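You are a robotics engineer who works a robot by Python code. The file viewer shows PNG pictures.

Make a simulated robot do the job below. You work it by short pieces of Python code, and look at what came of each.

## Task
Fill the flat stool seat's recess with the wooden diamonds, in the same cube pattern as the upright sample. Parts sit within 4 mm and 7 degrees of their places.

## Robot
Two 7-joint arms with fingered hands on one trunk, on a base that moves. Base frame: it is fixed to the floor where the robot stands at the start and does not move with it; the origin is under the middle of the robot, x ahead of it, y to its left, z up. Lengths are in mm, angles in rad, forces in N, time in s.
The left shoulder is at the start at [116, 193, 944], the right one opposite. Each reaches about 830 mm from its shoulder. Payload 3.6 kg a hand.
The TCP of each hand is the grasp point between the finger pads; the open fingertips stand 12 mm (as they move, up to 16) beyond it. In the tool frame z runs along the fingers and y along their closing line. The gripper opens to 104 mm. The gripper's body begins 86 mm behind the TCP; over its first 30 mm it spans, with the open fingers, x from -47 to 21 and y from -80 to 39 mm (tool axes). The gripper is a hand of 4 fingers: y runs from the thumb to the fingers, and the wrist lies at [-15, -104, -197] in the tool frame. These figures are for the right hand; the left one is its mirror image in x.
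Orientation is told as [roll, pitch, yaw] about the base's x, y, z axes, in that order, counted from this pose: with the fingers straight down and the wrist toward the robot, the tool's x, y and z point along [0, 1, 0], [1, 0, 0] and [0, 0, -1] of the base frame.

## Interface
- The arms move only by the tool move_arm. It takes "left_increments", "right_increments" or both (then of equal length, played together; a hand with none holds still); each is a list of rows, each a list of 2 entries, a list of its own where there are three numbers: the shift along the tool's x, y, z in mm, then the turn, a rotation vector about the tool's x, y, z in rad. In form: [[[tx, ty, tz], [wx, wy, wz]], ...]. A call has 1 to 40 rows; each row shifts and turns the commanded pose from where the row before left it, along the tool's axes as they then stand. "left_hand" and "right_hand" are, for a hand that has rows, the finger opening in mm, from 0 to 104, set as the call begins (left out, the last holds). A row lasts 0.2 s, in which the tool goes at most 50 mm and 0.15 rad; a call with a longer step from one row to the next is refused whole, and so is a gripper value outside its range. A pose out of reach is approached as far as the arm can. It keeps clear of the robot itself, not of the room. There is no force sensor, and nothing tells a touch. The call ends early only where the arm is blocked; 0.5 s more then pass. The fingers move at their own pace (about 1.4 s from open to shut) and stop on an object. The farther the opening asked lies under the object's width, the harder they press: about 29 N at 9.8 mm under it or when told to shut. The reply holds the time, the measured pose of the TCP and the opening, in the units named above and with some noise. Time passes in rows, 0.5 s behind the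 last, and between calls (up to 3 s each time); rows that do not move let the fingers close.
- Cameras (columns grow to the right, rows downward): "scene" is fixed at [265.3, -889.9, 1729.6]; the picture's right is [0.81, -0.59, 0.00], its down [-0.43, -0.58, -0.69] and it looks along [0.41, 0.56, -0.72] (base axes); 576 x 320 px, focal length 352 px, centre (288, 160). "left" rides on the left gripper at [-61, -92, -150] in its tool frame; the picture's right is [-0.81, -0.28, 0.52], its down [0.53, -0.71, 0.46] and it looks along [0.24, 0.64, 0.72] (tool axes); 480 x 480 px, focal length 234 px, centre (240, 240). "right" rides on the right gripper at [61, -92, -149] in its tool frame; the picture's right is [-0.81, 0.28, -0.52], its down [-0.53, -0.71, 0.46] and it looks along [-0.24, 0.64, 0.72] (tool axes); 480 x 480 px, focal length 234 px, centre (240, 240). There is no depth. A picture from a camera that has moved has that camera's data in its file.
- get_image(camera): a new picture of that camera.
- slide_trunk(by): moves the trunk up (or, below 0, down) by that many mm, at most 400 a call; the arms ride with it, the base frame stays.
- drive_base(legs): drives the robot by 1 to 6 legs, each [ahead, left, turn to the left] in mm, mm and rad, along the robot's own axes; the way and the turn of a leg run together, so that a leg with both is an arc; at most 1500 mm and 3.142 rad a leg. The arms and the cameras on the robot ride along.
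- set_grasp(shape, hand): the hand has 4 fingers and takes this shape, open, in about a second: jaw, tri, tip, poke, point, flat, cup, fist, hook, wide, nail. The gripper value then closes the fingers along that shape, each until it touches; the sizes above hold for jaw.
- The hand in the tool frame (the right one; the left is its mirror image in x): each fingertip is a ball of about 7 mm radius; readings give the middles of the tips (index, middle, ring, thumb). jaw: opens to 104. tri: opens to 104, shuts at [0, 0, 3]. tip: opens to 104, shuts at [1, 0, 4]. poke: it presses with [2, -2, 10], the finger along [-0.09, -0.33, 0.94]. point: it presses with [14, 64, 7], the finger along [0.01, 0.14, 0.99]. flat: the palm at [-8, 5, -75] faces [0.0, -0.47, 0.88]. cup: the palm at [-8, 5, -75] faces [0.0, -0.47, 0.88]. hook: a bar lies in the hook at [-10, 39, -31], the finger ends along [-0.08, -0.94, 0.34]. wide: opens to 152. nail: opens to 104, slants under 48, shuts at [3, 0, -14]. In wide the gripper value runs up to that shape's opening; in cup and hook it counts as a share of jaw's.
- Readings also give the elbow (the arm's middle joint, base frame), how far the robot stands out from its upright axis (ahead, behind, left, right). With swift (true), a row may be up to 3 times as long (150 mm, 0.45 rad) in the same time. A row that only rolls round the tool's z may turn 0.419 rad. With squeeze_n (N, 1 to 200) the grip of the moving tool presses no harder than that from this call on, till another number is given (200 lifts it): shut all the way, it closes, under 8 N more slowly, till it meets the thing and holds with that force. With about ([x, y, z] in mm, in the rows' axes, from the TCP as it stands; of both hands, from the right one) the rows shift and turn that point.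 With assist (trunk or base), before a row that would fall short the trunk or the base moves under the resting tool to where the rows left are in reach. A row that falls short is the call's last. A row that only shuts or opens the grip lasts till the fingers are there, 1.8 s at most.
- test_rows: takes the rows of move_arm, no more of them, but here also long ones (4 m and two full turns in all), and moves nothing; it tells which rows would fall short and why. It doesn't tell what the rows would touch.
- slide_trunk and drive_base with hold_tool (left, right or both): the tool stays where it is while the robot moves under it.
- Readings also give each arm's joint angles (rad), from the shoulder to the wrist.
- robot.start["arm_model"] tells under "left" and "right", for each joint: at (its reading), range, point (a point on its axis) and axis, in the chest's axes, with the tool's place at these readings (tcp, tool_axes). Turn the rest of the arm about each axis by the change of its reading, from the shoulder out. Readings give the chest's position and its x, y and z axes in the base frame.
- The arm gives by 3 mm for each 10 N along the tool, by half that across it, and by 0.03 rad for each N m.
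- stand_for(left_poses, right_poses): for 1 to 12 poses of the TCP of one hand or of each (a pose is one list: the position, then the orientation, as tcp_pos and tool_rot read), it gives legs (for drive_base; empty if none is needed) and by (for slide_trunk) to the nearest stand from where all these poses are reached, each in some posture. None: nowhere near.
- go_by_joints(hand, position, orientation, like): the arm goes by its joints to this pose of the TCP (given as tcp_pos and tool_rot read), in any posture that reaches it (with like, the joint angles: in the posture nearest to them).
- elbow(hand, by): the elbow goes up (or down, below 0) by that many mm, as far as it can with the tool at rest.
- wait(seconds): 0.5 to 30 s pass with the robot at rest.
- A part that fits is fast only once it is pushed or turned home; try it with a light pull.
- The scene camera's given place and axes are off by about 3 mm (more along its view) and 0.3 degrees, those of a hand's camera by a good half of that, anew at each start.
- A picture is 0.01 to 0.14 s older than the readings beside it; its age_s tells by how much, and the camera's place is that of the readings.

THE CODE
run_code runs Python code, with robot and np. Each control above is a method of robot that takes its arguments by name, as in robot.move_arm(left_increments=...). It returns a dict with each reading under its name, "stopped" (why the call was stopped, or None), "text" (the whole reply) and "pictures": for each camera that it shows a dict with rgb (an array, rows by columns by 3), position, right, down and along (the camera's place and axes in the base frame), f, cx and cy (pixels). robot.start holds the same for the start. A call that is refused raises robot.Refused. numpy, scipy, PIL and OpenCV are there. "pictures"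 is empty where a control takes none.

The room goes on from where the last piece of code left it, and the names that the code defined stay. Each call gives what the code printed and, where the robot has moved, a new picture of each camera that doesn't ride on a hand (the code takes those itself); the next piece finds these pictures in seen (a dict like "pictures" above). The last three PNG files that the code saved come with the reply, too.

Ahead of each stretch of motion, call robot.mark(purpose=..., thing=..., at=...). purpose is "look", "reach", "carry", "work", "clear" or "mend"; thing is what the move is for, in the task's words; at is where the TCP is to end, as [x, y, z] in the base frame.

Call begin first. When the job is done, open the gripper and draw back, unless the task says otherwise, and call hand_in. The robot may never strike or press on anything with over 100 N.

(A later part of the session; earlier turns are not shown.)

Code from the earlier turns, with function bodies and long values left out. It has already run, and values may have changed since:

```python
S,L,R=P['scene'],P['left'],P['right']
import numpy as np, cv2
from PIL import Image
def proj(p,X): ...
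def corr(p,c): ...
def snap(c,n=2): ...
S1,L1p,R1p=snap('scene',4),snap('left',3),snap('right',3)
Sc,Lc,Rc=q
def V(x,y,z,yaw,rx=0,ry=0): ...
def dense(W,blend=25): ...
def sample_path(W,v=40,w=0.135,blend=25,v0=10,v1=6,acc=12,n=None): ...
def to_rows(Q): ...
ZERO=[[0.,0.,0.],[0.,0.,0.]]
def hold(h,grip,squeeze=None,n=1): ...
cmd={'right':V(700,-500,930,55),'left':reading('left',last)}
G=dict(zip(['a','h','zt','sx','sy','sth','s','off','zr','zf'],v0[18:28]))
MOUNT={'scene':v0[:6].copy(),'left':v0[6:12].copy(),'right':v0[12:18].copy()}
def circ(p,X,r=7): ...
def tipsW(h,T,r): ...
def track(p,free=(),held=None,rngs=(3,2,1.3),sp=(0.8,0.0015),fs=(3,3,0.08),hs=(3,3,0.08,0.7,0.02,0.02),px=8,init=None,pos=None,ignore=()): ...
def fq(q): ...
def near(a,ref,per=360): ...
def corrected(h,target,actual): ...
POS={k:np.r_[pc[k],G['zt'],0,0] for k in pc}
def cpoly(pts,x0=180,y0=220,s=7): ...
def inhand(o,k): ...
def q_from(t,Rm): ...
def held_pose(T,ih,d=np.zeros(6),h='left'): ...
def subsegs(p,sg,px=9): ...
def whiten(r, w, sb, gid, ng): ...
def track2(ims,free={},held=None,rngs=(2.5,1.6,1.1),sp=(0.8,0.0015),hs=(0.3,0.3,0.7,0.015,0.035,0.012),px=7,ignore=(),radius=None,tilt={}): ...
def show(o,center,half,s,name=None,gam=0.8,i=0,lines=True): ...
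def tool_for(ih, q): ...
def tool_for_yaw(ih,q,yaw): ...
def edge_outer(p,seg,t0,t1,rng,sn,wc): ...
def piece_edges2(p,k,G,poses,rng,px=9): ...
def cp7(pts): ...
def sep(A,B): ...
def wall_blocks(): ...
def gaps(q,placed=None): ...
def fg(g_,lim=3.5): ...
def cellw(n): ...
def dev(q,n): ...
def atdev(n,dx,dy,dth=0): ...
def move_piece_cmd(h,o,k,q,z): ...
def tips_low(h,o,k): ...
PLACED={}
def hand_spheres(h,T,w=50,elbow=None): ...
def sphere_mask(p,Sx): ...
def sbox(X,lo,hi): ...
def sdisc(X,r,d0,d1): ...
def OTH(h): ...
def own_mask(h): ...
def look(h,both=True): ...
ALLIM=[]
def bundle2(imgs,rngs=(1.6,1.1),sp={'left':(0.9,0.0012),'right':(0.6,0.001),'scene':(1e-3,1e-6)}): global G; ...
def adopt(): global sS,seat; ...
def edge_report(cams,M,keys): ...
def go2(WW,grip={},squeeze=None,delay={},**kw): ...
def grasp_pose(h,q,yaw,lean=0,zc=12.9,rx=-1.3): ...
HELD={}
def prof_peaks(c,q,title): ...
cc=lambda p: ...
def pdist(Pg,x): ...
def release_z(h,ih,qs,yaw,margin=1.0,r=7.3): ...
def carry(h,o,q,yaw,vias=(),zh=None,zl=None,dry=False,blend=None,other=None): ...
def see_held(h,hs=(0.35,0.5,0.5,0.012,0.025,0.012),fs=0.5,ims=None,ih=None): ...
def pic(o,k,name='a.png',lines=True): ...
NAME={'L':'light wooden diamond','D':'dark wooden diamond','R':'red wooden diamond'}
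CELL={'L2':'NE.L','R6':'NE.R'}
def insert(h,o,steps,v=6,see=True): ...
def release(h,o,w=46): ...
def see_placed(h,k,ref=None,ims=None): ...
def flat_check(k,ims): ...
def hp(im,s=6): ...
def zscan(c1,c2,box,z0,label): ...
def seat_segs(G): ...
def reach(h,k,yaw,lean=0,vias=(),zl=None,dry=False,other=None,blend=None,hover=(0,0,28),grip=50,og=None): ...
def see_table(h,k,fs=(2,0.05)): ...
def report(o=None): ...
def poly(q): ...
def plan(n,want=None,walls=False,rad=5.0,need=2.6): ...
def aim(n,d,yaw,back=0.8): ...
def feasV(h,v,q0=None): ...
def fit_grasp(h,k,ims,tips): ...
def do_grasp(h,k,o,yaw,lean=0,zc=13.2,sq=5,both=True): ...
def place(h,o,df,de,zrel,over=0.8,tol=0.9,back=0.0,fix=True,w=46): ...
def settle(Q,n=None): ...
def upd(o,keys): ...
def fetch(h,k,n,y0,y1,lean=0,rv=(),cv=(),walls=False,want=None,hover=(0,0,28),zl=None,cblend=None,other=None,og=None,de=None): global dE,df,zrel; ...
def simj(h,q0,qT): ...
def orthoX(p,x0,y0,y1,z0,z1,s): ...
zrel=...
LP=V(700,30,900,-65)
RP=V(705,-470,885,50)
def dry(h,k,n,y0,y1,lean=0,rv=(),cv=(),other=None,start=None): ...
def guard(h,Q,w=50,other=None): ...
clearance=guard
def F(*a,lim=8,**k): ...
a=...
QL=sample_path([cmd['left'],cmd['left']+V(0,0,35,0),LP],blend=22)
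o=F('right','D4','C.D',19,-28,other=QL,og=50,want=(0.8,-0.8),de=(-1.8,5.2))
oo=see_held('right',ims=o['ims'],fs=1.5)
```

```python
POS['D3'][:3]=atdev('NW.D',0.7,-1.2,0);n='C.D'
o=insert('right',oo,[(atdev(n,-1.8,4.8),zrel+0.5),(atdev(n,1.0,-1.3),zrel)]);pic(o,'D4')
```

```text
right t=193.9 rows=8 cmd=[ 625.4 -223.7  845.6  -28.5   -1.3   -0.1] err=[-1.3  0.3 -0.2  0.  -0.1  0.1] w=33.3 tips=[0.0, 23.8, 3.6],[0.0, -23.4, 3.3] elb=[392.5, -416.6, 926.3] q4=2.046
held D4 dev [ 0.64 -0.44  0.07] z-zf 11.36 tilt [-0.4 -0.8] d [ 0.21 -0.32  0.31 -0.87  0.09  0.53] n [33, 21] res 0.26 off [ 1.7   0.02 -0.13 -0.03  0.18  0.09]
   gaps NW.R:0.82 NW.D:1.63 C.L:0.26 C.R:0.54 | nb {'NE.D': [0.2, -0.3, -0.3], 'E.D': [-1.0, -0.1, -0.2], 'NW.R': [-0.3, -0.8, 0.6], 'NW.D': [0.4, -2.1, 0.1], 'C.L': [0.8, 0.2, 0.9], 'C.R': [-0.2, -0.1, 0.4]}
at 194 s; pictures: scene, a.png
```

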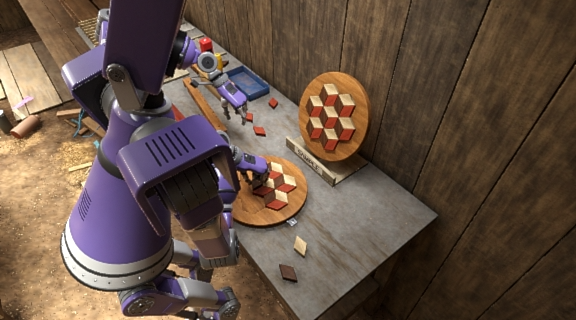

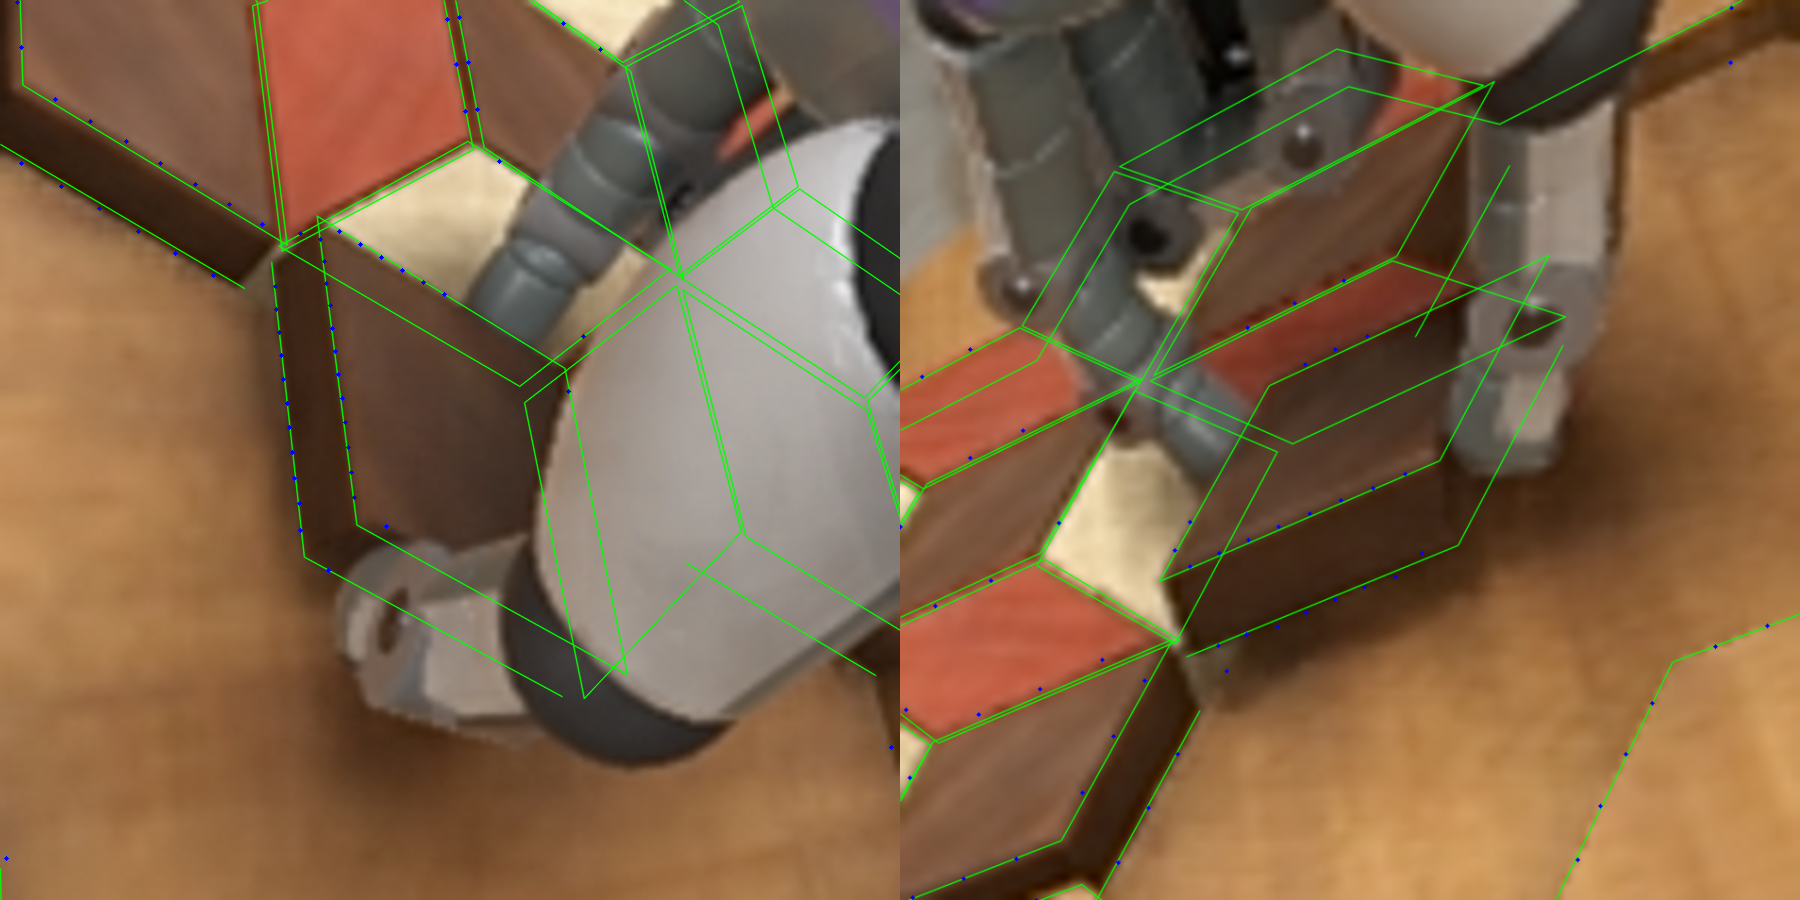

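```python
o=release('right',o,39);_=flat_check('D4',o['ims']);pic(o,'D4')
for y0,y1,ln in [(10,32,0),(10,32,10),(10,32,-10),(-50,-28,0),(130,-28,0)]:
    print(y0,y1,ln);dry('right','L6','SE.L',y0,y1,lean=ln)
```

```text
right t=195.0 rows=1 cmd=[ 625.4 -223.7  845.6  -28.5   -1.3   -0.1] err=[-1.2  0.4  0.   0.1 -0.1  0.1] w=38.1 tips=[0.1, 25.9, 3.7],[-0.3, -26.9, 2.9] elb=[392.5, -416.6, 926.3] q4=2.046
placed D4 C.D dev [ 1.56 -1.43 -2.14] shift [ 0.92 -0.99 -2.21] n [1, 12] res 0.45 sd [0.64 0.44 0.02]
   gaps NW.R:-0.16 NW.D:1.11 C.L:-2.18 C.R:-0.78 | nb {'NE.D': [0.2, -0.3, -0.3], 'E.D': [-1.0, -0.1, -0.2], 'NW.R': [-0.3, -0.8, 0.6], 'NW.D': [0.1, -2.4, 0.1], 'C.L': [0.8, 0.2, 0.9], 'C.R': [-0.2, -0.1, 0.4]}
flat? D4 dev [-0.59  0.38 -2.87] z-zf -0.95 tilt [-2.   0.1] sd [0.76 0.81 0.69] res 0.59
10 32 0
gp [ 606.5 -483.1  818.8   10.4   -1.3    0. ] pl [ 594.8 -277.5  834.8   31.7   -1.3    0. ] 9
clear {}
right hand would fall short: row 3, 5, 6, 7, 8 (row 3: joint 4 at its end (1 is at the shoulder); short by 114.0 mm and 0.297 rad; another posture of the arm reaches the last pose; with assist the robot looks for a place from which the rows are in reach)
right fingertips at the last pose, as now bent (base frame): [[616.0, -264.0, 839.0], [594.0, -287.0, 894.0], [601.0, -303.0, 902.0], [571.0, -292.0, 839.0]]
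10 32 10
gp [ 606.6 -483.8  818.6   10.4   -1.3   10. ] pl [ 595.1 -278.   834.7   31.7   -1.3   10. ] 9
clear {}
right hand would fall short: row 3 (row 3: joint 4 at its end (1 is at the shoulder); short by 127.0 mm and 0.332 rad; another posture of the arm reaches the last pose; with assist the robot looks for a place from which the rows are in reach)
right fingertips at the last pose, as now bent (base frame): [[616.0, -264.0, 839.0], [599.0, -295.0, 892.0], [606.0, -312.0, 897.0], [571.0, -292.0, 839.0]]
10 32 -10
gp [ 606.4 -482.4  818.8   10.4   -1.3  -10. ] pl [ 594.4 -276.9  834.8   31.7   -1.3  -10. ] 9
clear {}
right hand would fall short: row 3, 5, 6, 7 (row 3: joint 4 at its end (1 is at the shoulder); short by 96.0 mm and 0.244 rad; another posture of the arm reaches the last pose; with assist the robot looks for a place from which the rows are in reach)
right fingertips at the last pose, as now bent (base frame): [[616.0, -264.0, 839.0], [589.0, -278.0, 895.0], [595.0, -293.0, 906.0], [571.0, -292.0, 839.0]]
-50 -28 0
gp [ 605.3 -485.   818.8  -49.6   -1.3    0. ] pl [ 594.4 -279.7  834.8  -28.3   -1.3    0. ] 9
clear {}
right hand would fall short: row 5 (row 5: joint 4 at its end (1 is at the shoulder); short by 4.0 mm and 0.0 rad; another posture of the arm reaches the last pose; with assist the robot looks for a place from which the rows are in reach)
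right fingertips at the last pose, as now bent (base frame): [[616.0, -292.0, 839.0], [586.0, -285.0, 895.0], [575.0, -298.0, 902.0], [570.0, -267.0, 839.0]]
130 -28 0
gp [ 603.2 -481.   818.8  130.4   -1.3    0. ] pl [ 594.4 -279.7  834.8  -28.3   -1.3    0. ] 17
clear {}
right hand would fall short: row 13, 14, 15 (row 13: joint 4 at its end (1 is at the shoulder); short by 21.0 mm and 0.279 rad; another posture of the arm reaches the last pose; with assist the robot looks for a place from which the rows are in reach)
right fingertips at the last pose, as now bent (base frame): [[616.0, -292.0, 839.0], [586.0, -285.0, 895.0], [575.0, -298.0, 903.0], [570.0, -267.0, 839.0]]
at 195 s; pictures: scene, a.png
```

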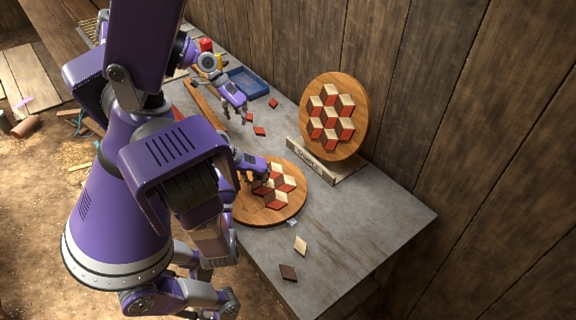

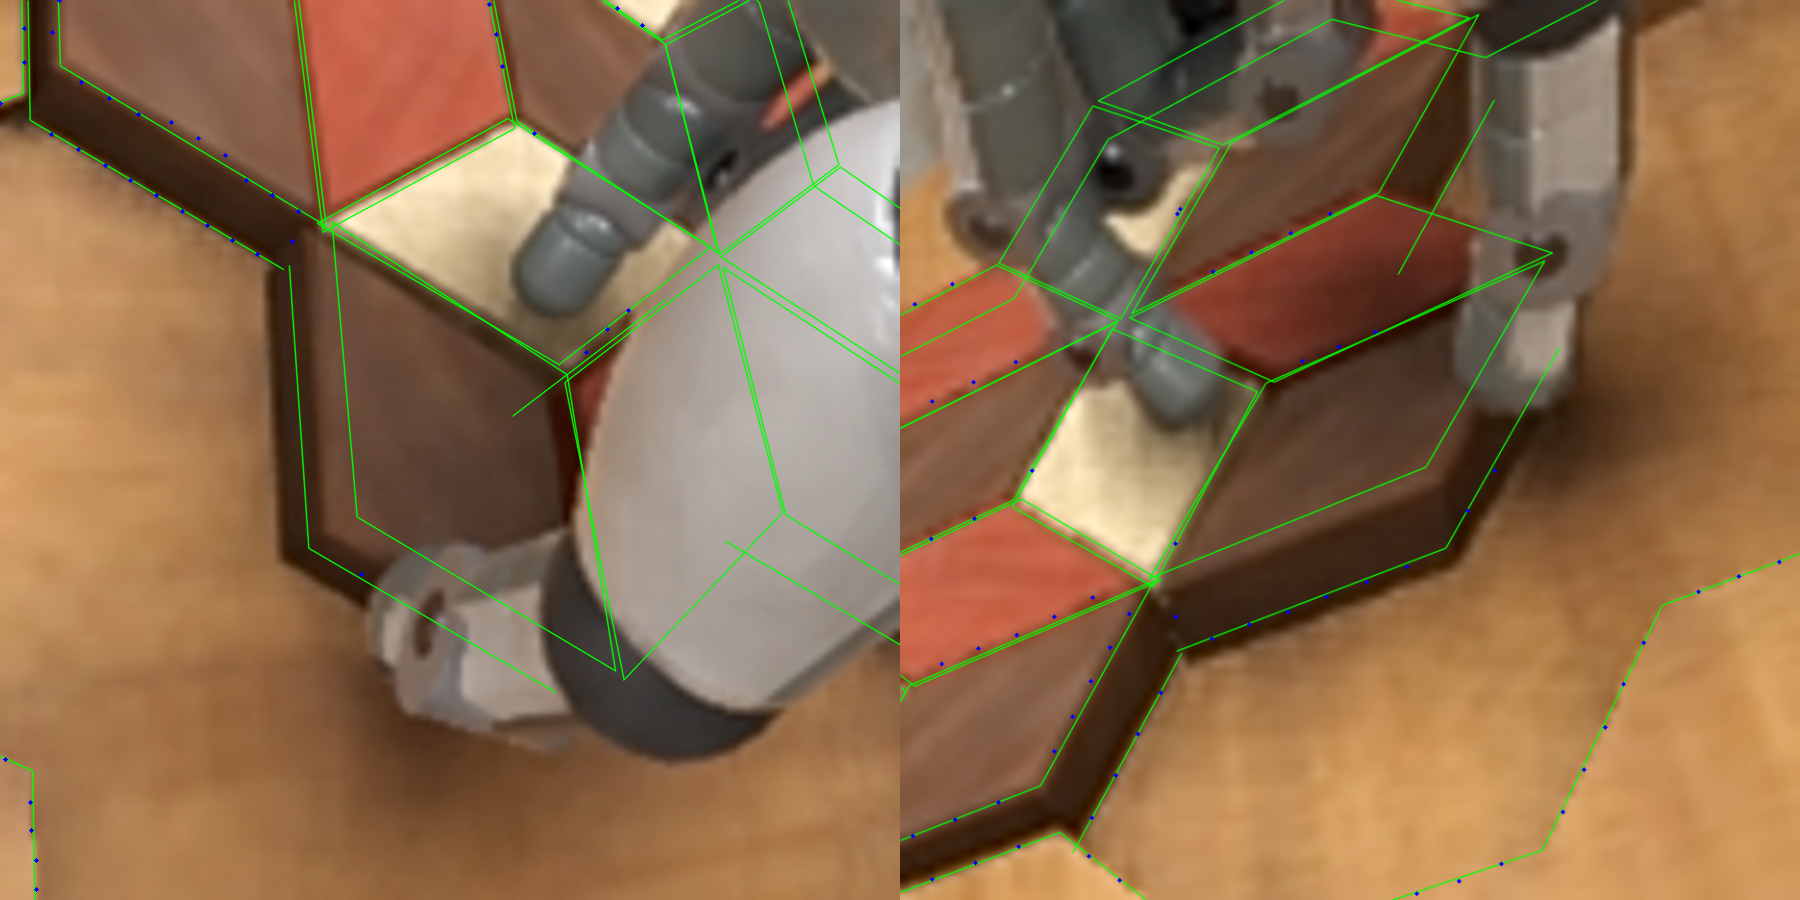

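```python
def score(o,k,s=0.4):
    i=o['names'].index(k);m=(o['Mall'][:,1]//20==i);return (o['Mall'][m,4]*np.exp(-(o['r'][m]/s)**2)).sum()
def refit(k,ims,starts=None,nb=True):
    q0=POS[k].copy();best=None;d0=dev(q0,PLACED[k]) if k in PLACED else None
    for d in starts or [(0,0),(-2,0),(-1,1.8),(1,1.8),(-1,-1.8),(-3,2),(1,-1.8)]:
        POS[k]=q0.copy();POS[k][:2]+=d
        o=track2(ims,free={k:(2,0.04)},px=5,rngs=(3,2,1.2));s=score(o,k)
        if best is None or s>best[0]: best=(s,o)
    o=best[1];o['ims']=ims;POS[k]=o['ps'][k].copy()
    if k in PLACED: print('placed',k,PLACED[k],'dev',dev(POS[k],PLACED[k]).round(2),'n',o['n'][k],'res',round(o['res'][k],2),'sd',o['sd'][k].round(2),'gaps',fg(gaps(POS[k],[x for x in PLACED if x!=k])))
    return o
def release(h,o,w=39):
    k=HELD.pop(h);robot.mark(purpose='clear',thing=NAME[k[0]],at=[float(x) for x in cmd[h][:3]+[0,0,30]])
    hold(h,w);POS[k]=np.r_[o['ps'][k][:3],G['zf'],0,0];PLACED[k]=CELL[k]
    o=refit(k,look(h));flat_check(k,o['ims']);pic(o,k);return o
POS['D4'][:3]=atdev('C.D',0.6,-0.4,0);POS['D3'][:3]=atdev('NW.D',0.6,-1.4,0)
o=refit('D4',o['ims']);_=flat_check('D4',o['ims']);pic(o,'D4')
def dry(h,k,n,y0,y1,lean=0,rv=(),cv=(),other=None,start=None,base=(0,0),short=False,hov=40):
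    gp=grasp_pose(h,POS[k],y0,lean,13.3);s=cmd[h] if start is None else start;sh=V(base[0],base[1],0,0)
    t=cellw(n);pl=grasp_pose(h,np.r_[t,G['zf'],0,0],y1,lean,13.3)
    W=[s+sh]+([s+sh+V(0,0,20,0)] if s[2]<858 else [])+[np.array(v,float) for v in rv]+[gp+V(0,0,hov,0),gp,gp+V(0,0,50,0)]+[np.array(v,float) for v in cv]+[pl+V(0,0,28,0),pl+V(0,0,8,0)]
    Q=[np.array(W[0],float)[None]]
    for a,b in zip(W[:-1],W[1:]):
        nn=int(max(1,np.ceil(max(np.linalg.norm((b-a)[:3])/150,np.abs((b-a)[3:]).max()/30))));Q.append(np.linspace(a,b,nn+1)[1:])
    Q=np.concatenate(Q);o_=OTH(h);kw={h+'_increments':to_rows(Q)}
    if other is not None:
        r=to_rows(np.array([cmd[o_],cmd[o_]+V(0,0,30,0),(cmd[o_]+V(0,0,30,0)+other-sh)/2,other-sh]));kw[o_+'_increments']=r+[ZERO]*(len(Q)-1-len(r))
    t=robot.test_rows(**kw)['text'].split('\n')
    print(h,k,n,y0,y1,lean,'rows',len(Q)-1,clearance(h,dense(W,5)[::8],50,[cmd[o_]+sh if other is None else other]),'|',[x[:170] for x in t if 'fingertips' not in x])
for b in [(-50,0),(-80,0),(-70,60)]:
    print(b)
    dry('right','L6','SE.L',10,32,base=b,other=LP);dry('right','L6','SE.L',-50,-28,base=b,other=LP)
    dry('right','D5','SE.D',41,-28,base=b,other=LP);dry('right','D5','SE.D',-21,92,base=b,other=LP)
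    dry('left','R1','SE.R',0,-88,base=b,other=RP);dry('left','R1','SE.R',-60,32,base=b,other=RP)
    dry('left','L1','W.L',-29,-28,lean=12,base=b,other=RP)
```

```text
placed D4 C.D dev [ 0.13  2.95 -2.47] n [37, 24] res 0.16 sd [0.18 0.15 0.  ] gaps NW.R:1.71 NW.D:2.22 C.L:1.12
flat? D4 dev [ 0.28  2.61 -2.46] z-zf -0.52 tilt [-0.2 -0.1] sd [0.39 0.51 0.61] res 0.14
(-50, 0)
right L6 SE.L 10 32 0 rows 8 {} | ['every row is in reach']
right L6 SE.L -50 -28 0 rows 8 {} | ['every row is in reach']
right D5 SE.D 41 -28 0 rows 10 {} | ['right hand would fall short: row 3, 4, 5, 6, 7, 8 (row 3: joint 4 at its end (1 is at the shoulder); short by 80.0 mm and 0.314 rad; another posture of the arm reaches th']
right D5 SE.D -21 92 0 rows 11 {} | ['right hand would fall short: row 3, 4, 5, 6, 7, 8, 9 (row 3: joint 4 at its end (1 is at the shoulder); short by 41.0 mm and 0.017 rad; another posture of the arm reaches']
left R1 SE.R 0 -88 0 rows 10 {'board': 40, 'wall': 31, 'bar': 41, 'tray': 33} | ['every row is in reach']
left R1 SE.R -60 32 0 rows 9 {'board': 30, 'stand': 59, 'wall': 30, 'bar': 41, 'drivers': 27, 'tray': 24} | ['left hand would fall short: row 2, 3, 4, 5 (row 2: the arm is stretched; short by 72.0 mm and 0.017 rad; the last pose is in reach with the trunk moved by -150.0 mm; with']
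left L1 W.L -29 -28 12 rows 8 {'bar': 30, 'block': 16, 'drivers': 17, 'tray': -2} | ['every row is in reach']
(-80, 0)
right L6 SE.L 10 32 0 rows 8 {} | ['every row is in reach']
right L6 SE.L -50 -28 0 rows 8 {} | ['every row is in reach']
right D5 SE.D 41 -28 0 rows 10 {} | ['right hand would fall short: row 3, 4, 7, 8, 9 (row 3: joint 4 at its end (1 is at the shoulder); short by 65.0 mm and 0.262 rad; another posture of the arm reaches the l']
right D5 SE.D -21 92 0 rows 11 {} | ['right hand would fall short: row 3, 4, 6, 7, 8 (row 3: joint 4 at its end (1 is at the shoulder); short by 12.0 mm and 0.0 rad; another posture of the arm reaches the las']
left R1 SE.R 0 -88 0 rows 10 {'board': 40, 'wall': 31, 'bar': 37, 'tray': 33} | ['left hand would fall short: row 3, 4 (row 3: the arm is stretched; short by 4.0 mm and 0.017 rad; the last pose is in reach with the trunk moved by -50.0 mm; with assist ']
left R1 SE.R -60 32 0 rows 10 {'board': 30, 'stand': 59, 'wall': 30, 'bar': 41, 'drivers': 27, 'tray': 24} | ['left hand would fall short: row 3, 4, 5, 6 (row 3: the arm is stretched; short by 99.0 mm and 0.017 rad; the last pose is in reach with the trunk moved by -100.0 mm; with']
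left L1 W.L -29 -28 12 rows 8 {'bar': 27, 'block': 16, 'drivers': 17, 'tray': -2} | ['every row is in reach']
(-70, 60)
right L6 SE.L 10 32 0 rows 9 {} | ['every row is in reach']
right L6 SE.L -50 -28 0 rows 9 {} | ['every row is in reach']
right D5 SE.D 41 -28 0 rows 10 {} | ['right hand would fall short: row 3, 4, 5, 6, 7, 8 (row 3: joint 4 at its end (1 is at the shoulder); short by 105.0 mm and 0.332 rad; another posture of the arm reaches t']
right D5 SE.D -21 92 0 rows 11 {} | ['right hand would fall short: row 3, 4 (row 3: joint 4 at its end (1 is at the shoulder); short by 60.0 mm and 0.017 rad; another posture of the arm reaches the last pose;']
left R1 SE.R 0 -88 0 rows 10 {'board': 40, 'wall': 31, 'bar': 40, 'tray': 33} | ['every row is in reach']
left R1 SE.R -60 32 0 rows 10 {'board': 30, 'stand': 59, 'wall': 30, 'bar': 41, 'drivers': 16, 'tray': 24} | ['left hand would fall short: row 3, 4, 5, 6 (row 3: the arm is stretched; short by 67.0 mm and 0.017 rad; the last pose is in reach with the trunk moved by -100.0 mm; with']
left L1 W.L -29 -28 12 rows 8 {'bar': 28, 'block': 16, 'drivers': 17, 'tray': -2} | ['every row is in reach']
at 195 s; pictures: scene, a.png
```

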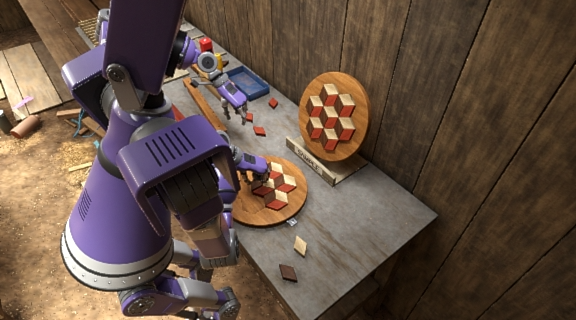

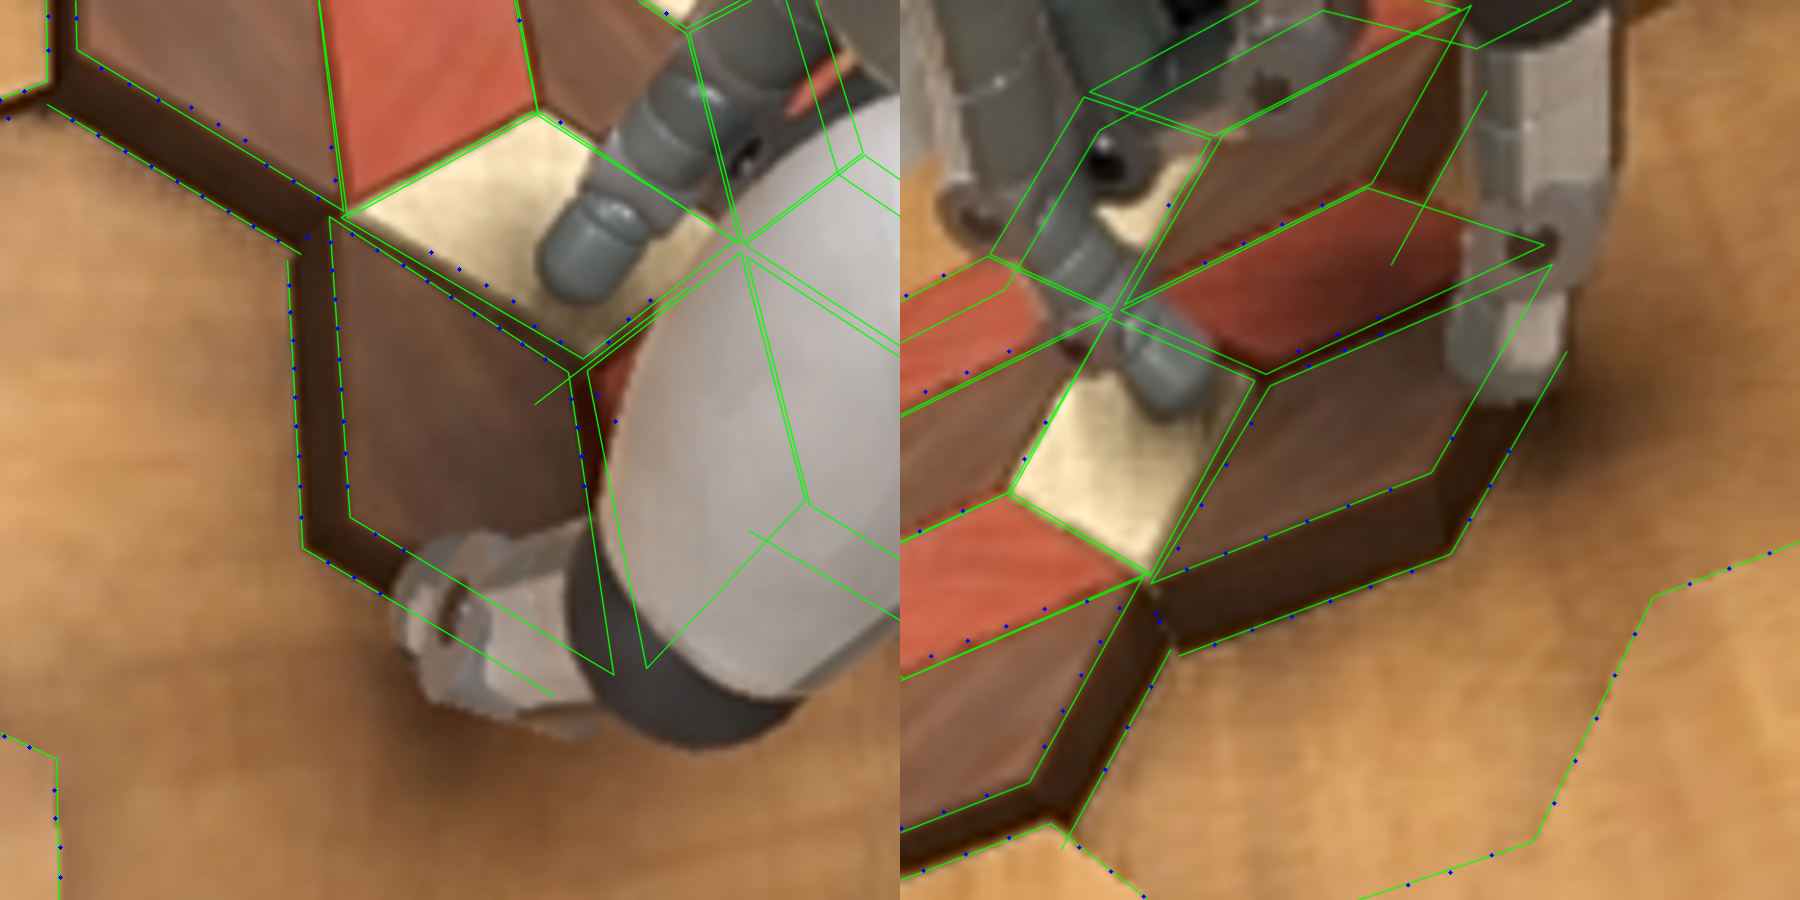

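```python
X=np.array([811,217,810.]);c_=[]
for i,p in enumerate(ALLIM):
    c=corr(p,MOUNT[p['cam']]);d=(X-c['position'])@c['along'];u=proj(c,X)
    if d>0 and 5<u[0]<475 and 5<u[1]<475 and not p['mask'][int(u[1]),int(u[0])]: c_.append((i,p['cam'],int(d),u.round(),c['position'].round()))
for x in c_: print(x)
s=snap('scene');Image.fromarray(s['rgb']).crop((140,0,330,150)).resize((1520,1200),Image.LANCZOS).save('a.png')
```

```text
(6, 'right', 581, array([329., 153.]), array([ 625., -386., 1001.]))
(8, 'right', 568, array([334., 145.]), array([ 633., -388.,  987.]))
(10, 'right', 570, array([335., 147.]), array([ 636., -391.,  986.]))
(12, 'right', 569, array([335., 147.]), array([ 636., -390.,  986.]))
(42, 'right', 622, array([346., 160.]), array([ 566., -426., 1004.]))
(44, 'right', 609, array([348., 151.]), array([ 568., -427.,  987.]))
(46, 'right', 609, array([348., 151.]), array([ 568., -427.,  986.]))
(64, 'right', 399, array([113.,  83.]), array([ 631., -243.,  997.]))
(66, 'right', 399, array([112.,  83.]), array([ 631., -243.,  997.]))
(69, 'right', 543, array([161.,  10.]), array([ 598., -502., 1034.]))
(71, 'right', 542, array([160.,   9.]), array([ 599., -503., 1035.]))
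(73, 'right', 542, array([160.,   9.]), array([ 599., -503., 1035.]))
(96, 'right', 445, array([133.,  73.]), array([ 565., -273., 1014.]))
(100, 'right', 439, array([134.,  68.]), array([ 566., -272., 1004.]))
at 195 s; pictures: a.png
```

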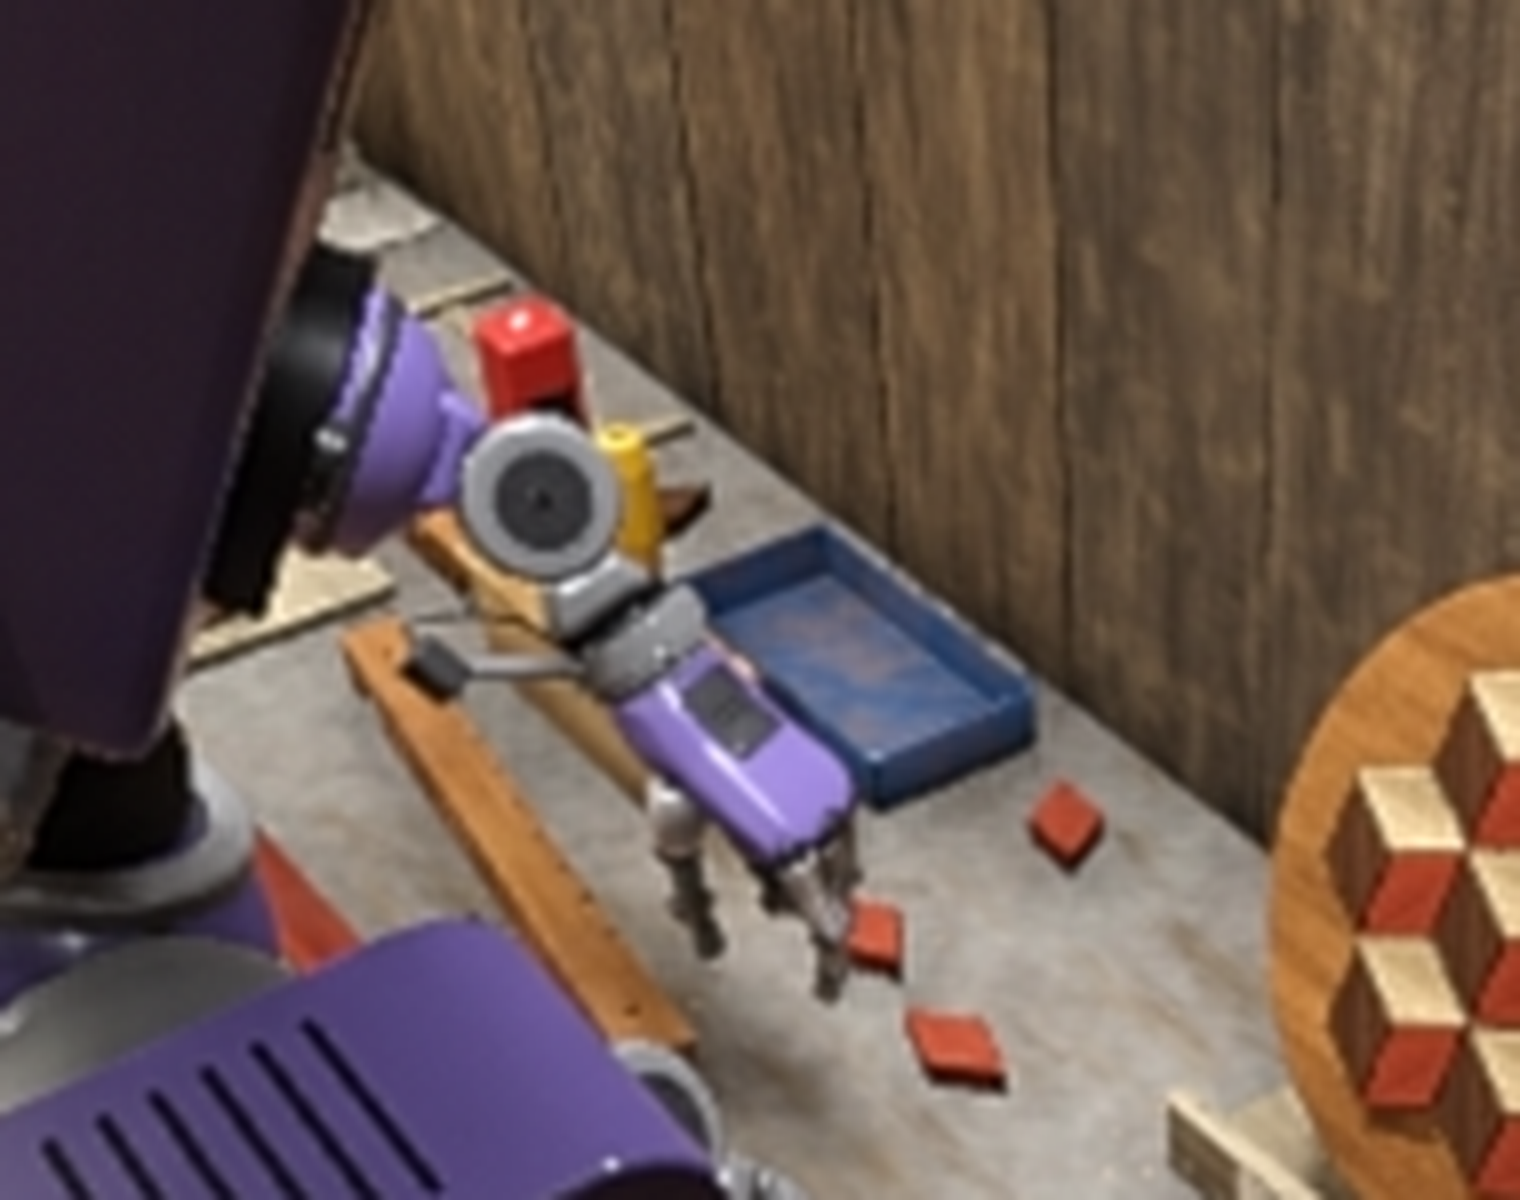

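```python
def crp(p,X,half,s,gam=0.8):
    u=proj(p,X);b=(int(u[0])-half,int(u[1])-half,int(u[0])+half,int(u[1])+half)
    im=Image.fromarray((255*(p['rgb']/255.)**gam).astype(np.uint8)).crop(b).resize((2*half*s,2*half*s),Image.BICUBIC);return np.array(im),b
a=[]
for i in (64,96):
    c=corr(ALLIM[i],MOUNT['right']+ALLIM[i].get('dc',0));im,b=crp(c,[820,240,850],80,6);a.append(im);print(b)
Image.fromarray(np.hstack(a)).save('a.png')
X=np.array([800,330,880.])
for i,p in enumerate(ALLIM):
    c=corr(p,MOUNT[p['cam']]);d=(X-c['position'])@c['along'];u=proj(c,X)
    if p['cam']=='left' and d>0 and -30<u[0]<475 and 5<u[1]<475: print(i,p['cam'],int(d),u.round(),c['position'].round(),p['cmd'].round())
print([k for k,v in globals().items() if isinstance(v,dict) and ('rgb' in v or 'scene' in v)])
```

```text
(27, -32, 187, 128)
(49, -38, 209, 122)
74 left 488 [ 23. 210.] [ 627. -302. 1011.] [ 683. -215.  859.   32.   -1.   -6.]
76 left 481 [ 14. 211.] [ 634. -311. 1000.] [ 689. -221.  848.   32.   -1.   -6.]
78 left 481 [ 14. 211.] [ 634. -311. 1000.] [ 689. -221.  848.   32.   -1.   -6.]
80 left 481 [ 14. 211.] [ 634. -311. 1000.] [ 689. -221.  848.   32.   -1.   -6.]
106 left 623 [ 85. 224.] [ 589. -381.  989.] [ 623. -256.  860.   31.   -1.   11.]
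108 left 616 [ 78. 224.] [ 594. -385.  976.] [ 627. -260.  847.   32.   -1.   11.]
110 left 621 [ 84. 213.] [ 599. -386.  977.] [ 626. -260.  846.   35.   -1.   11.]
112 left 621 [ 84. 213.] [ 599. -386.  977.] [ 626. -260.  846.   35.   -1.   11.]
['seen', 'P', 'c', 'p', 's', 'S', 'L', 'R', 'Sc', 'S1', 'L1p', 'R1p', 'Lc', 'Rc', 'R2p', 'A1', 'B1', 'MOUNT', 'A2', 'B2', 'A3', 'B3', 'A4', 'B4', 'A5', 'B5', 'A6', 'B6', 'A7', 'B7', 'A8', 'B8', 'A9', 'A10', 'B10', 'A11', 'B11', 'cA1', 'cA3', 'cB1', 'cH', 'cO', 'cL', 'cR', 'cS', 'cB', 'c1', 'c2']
at 195 s; pictures: a.png
```

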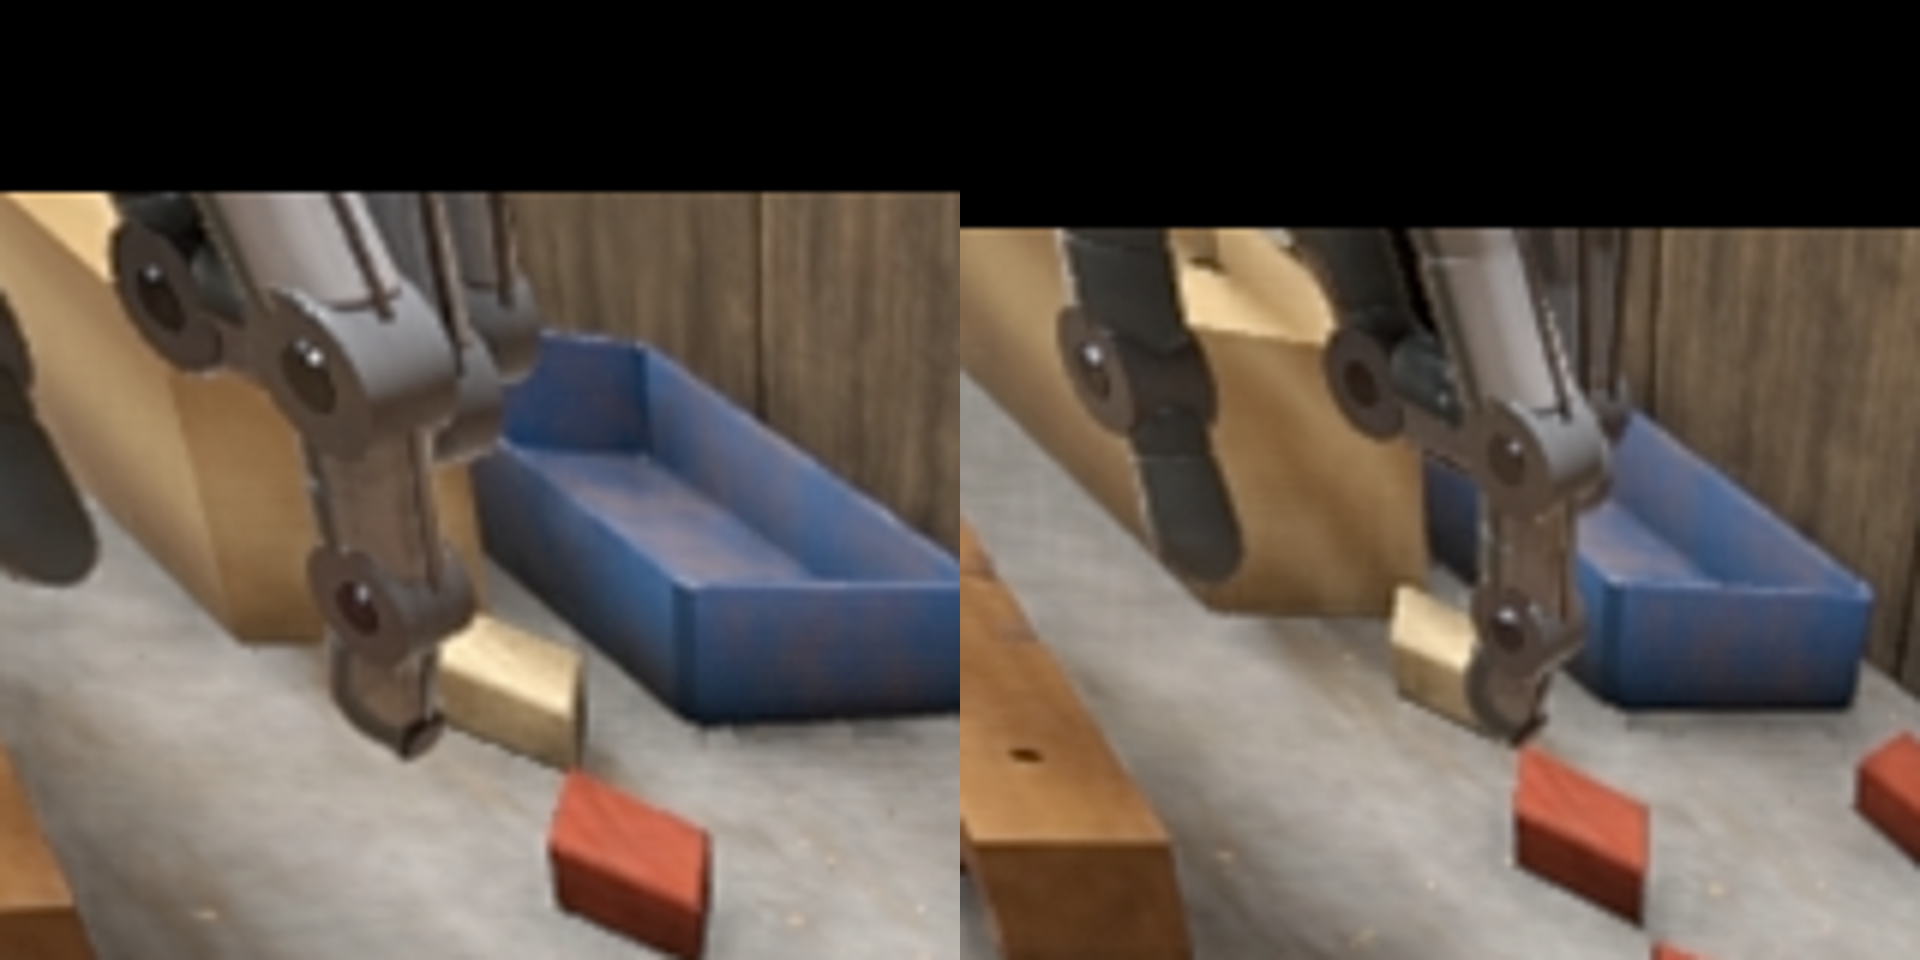

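```python
import inspect
def CC(i): return corr(ALLIM[i],MOUNT[ALLIM[i]['cam']]+ALLIM[i].get('dc',0))
def rayd(p,u,v): d=p['along']+p['right']*(u-p['cx'])/p['f']+p['down']*(v-p['cy'])/p['f'];return d/np.linalg.norm(d)
def OZ(p,u,v,z=800.2): d=rayd(p,u,v);return p['position']+d*(z-p['position'][2])/d[2]
def HZ(p,u,v,xy):
    d=rayd(p,u,v);t=(np.array(xy[:2])-p['position'][:2])@d[:2]/(d[:2]@d[:2]);return p['position']+d*t
c96,c64=CC(96),CC(64)
f96=lambda x,y:(49+(x-960)/6,-38+y/6);f64=lambda x,y:(27+x/6,-32+y/6)
b0=OZ(c96,*f96(1212,610));print('block nl',b0.round(),OZ(c64,*f64(240,641)).round(),'nr',OZ(c96,*f96(1428,615)).round(),OZ(c64,*f64(492,640)).round(),'top',HZ(c96,*f96(1180,326),b0).round(),'left side',OZ(c96,*f96(965,378)).round(),OZ(c64,*f64(90,498)).round())
t0=OZ(c96,*f96(1615,706));print('tray',t0.round(),OZ(c64,*f64(692,720)).round(),HZ(c96,*f96(1612,585),t0).round(),OZ(c96,*f96(1853,708)).round(),OZ(c64,*f64(483,548)).round())
print('bar',OZ(c96,*f96(1168,842),830).round(),OZ(c96,*f96(975,842),830).round())
a=[]
im,b=crp(CC(106),[830,330,920],75,6);a.append(im);print(b)
im,b=crp(Sc,[830,330,900],50,9);a.append(im);print(b)
Image.fromarray(np.hstack(a)).save('a.png')
for nm in ['L','R','L1p','R1p','Lc','Rc','S1']:
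    p=globals()[nm];print(nm,p['position'].round(),proj(p,[800,330,900]).round(),(np.array([800,330,900])-p['position'])@p['along'])
Image.fromarray(np.hstack([L['rgb'],R['rgb'],L1p['rgb'],R1p['rgb']])).save('b.png')
```

```text
block nl [761. 272. 800.] [760. 272. 800.] nr [832. 277. 800.] [829. 273. 800.] top [763. 271. 869.] left side [753. 441. 800.] [755. 372. 800.]
tray [865. 214. 800.] [864. 216. 800.] [863. 215. 835.] [968. 215. 800.] [858. 345. 800.]
bar [676.  81. 830.] [641.  84. 830.]
(-3, 132, 147, 282)
(177, 21, 277, 121)
L [ 386.  -82. 1213.] [128. 266.] 594.4359625646432
R [ 287. -287. 1282.] [-44. -27.] 457.1903637923125
L1p [ 384.  -84. 1500.] [200. 298.] 803.9585070325853
R1p [ 288. -289. 1570.] [ -8. 103.] 665.705987071158
Lc [ 386.  -82. 1211.] [127. 266.] 593.1932276484243
Rc [ 288. -288. 1284.] [-46. -24.] 458.4630224043503
S1 [ 265. -890. 1730.] [220.  74.] 1498.3322855195875
at 195 s; pictures: a.png, b.png
```

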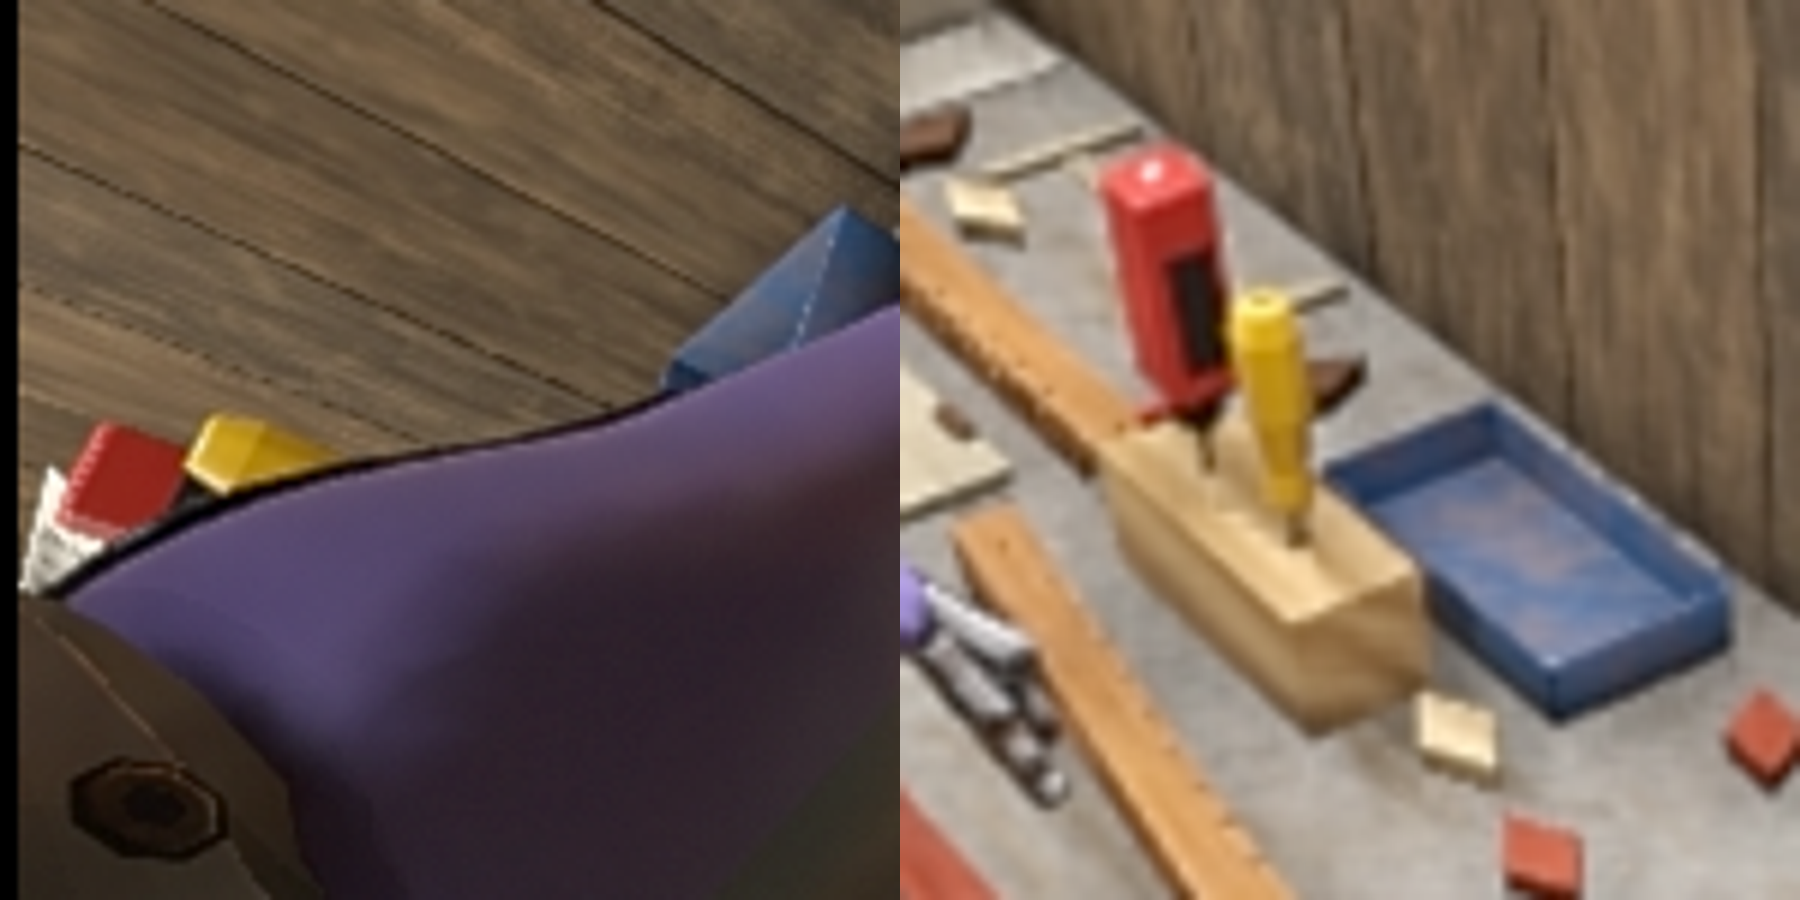

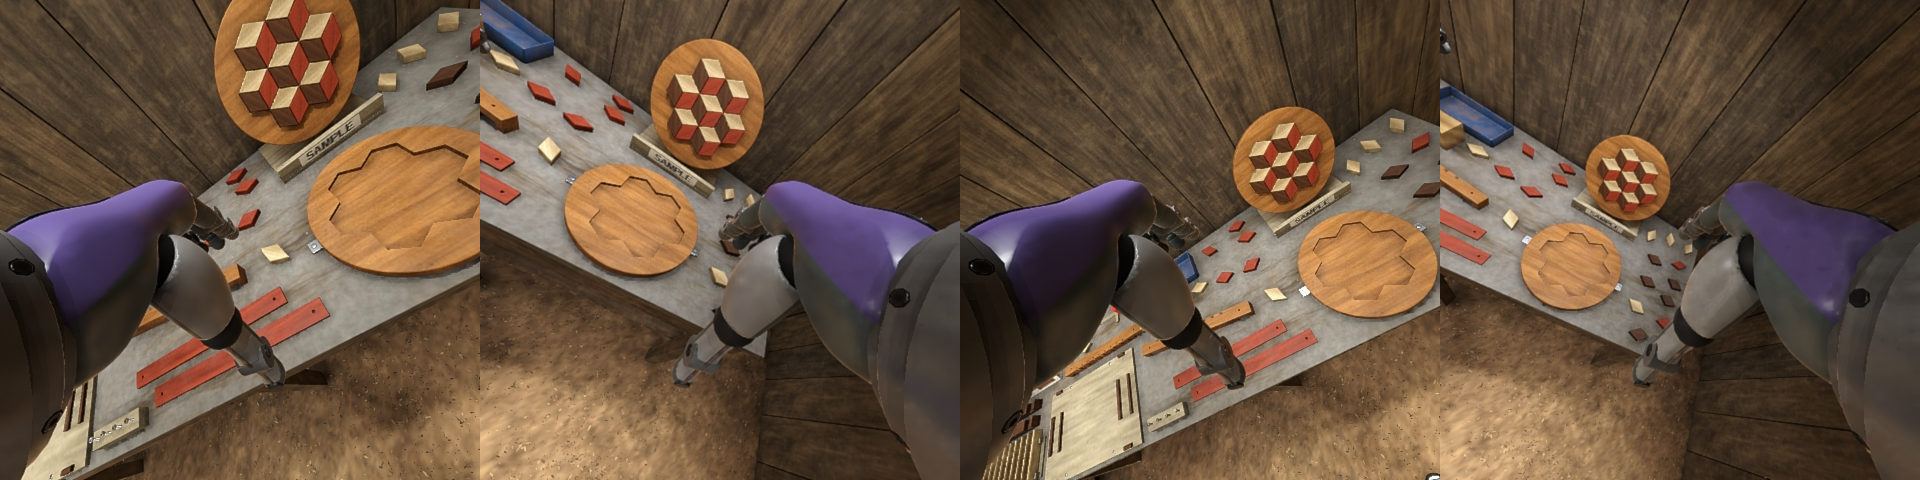

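```python
def TRI(obs):
    A=np.zeros((3,3));b=np.zeros(3)
    for p,u,v in obs:
        d=rayd(p,u,v);M=np.eye(3)-np.outer(d,d);A+=M;b+=M@p['position']
    X=np.linalg.solve(A,b);return X.round(),[np.round(proj(p,X)-[u,v],1) for p,u,v in obs]
fs=lambda x,y:(177+(x-900)/9,21+y/9);f106=lambda x,y:(-3+x/6,132+y/6);c106=CC(106)
print('yellow top',TRI([(Sc,*fs(1262,298)),(c106,*f106(205,440))]),'base',OZ(Sc,*fs(1298,545),870).round())
print('red top',TRI([(Sc,*fs(1155,172)),(c106,*f106(85,470))]),'base',OZ(Sc,*fs(1210,475),870).round())
print('block',[OZ(Sc,*fs(*u),870).round() for u in [(1292,625),(1420,575),(1100,452)]],OZ(Sc,*fs(1312,735)).round(),'L1',OZ(Sc,*fs(1456,728),818).round(),'tray',[OZ(Sc,*fs(*u),835).round() for u in [(1552,668),(1727,592),(1492,402),(1325,466)]])
print('D6',OZ(Sc,*fs(1365,360),818).round(),OZ(Sc,*fs(1320,385),818).round(),'L7',OZ(Sc,*fs(985,200),818).round(),'D7',OZ(Sc,*fs(930,128),818).round())
```

```text
yellow top (array([796., 331., 995.]), [array([ 0.4, -0.2]), array([-0.1,  0.7])]) base [789. 323. 870.]
red top (array([ 790.,  412., 1024.]), [array([ 0.5, -0.2]), array([-0.2,  1. ])]) base [784. 402. 870.]
block [array([756., 267., 870.]), array([824., 267., 870.]), array([749., 453., 870.])] [760. 275. 800.] L1 [808. 218. 818.] tray [array([859., 211., 835.]), array([960., 213., 835.]), array([957., 430., 835.]), array([856., 428., 835.])]
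D6 [936. 532. 818.] [904. 524. 818.] L7 [844. 819. 818.] D7 [855. 920. 818.]
at 195 s; pictures: none, as the robot has not moved
```

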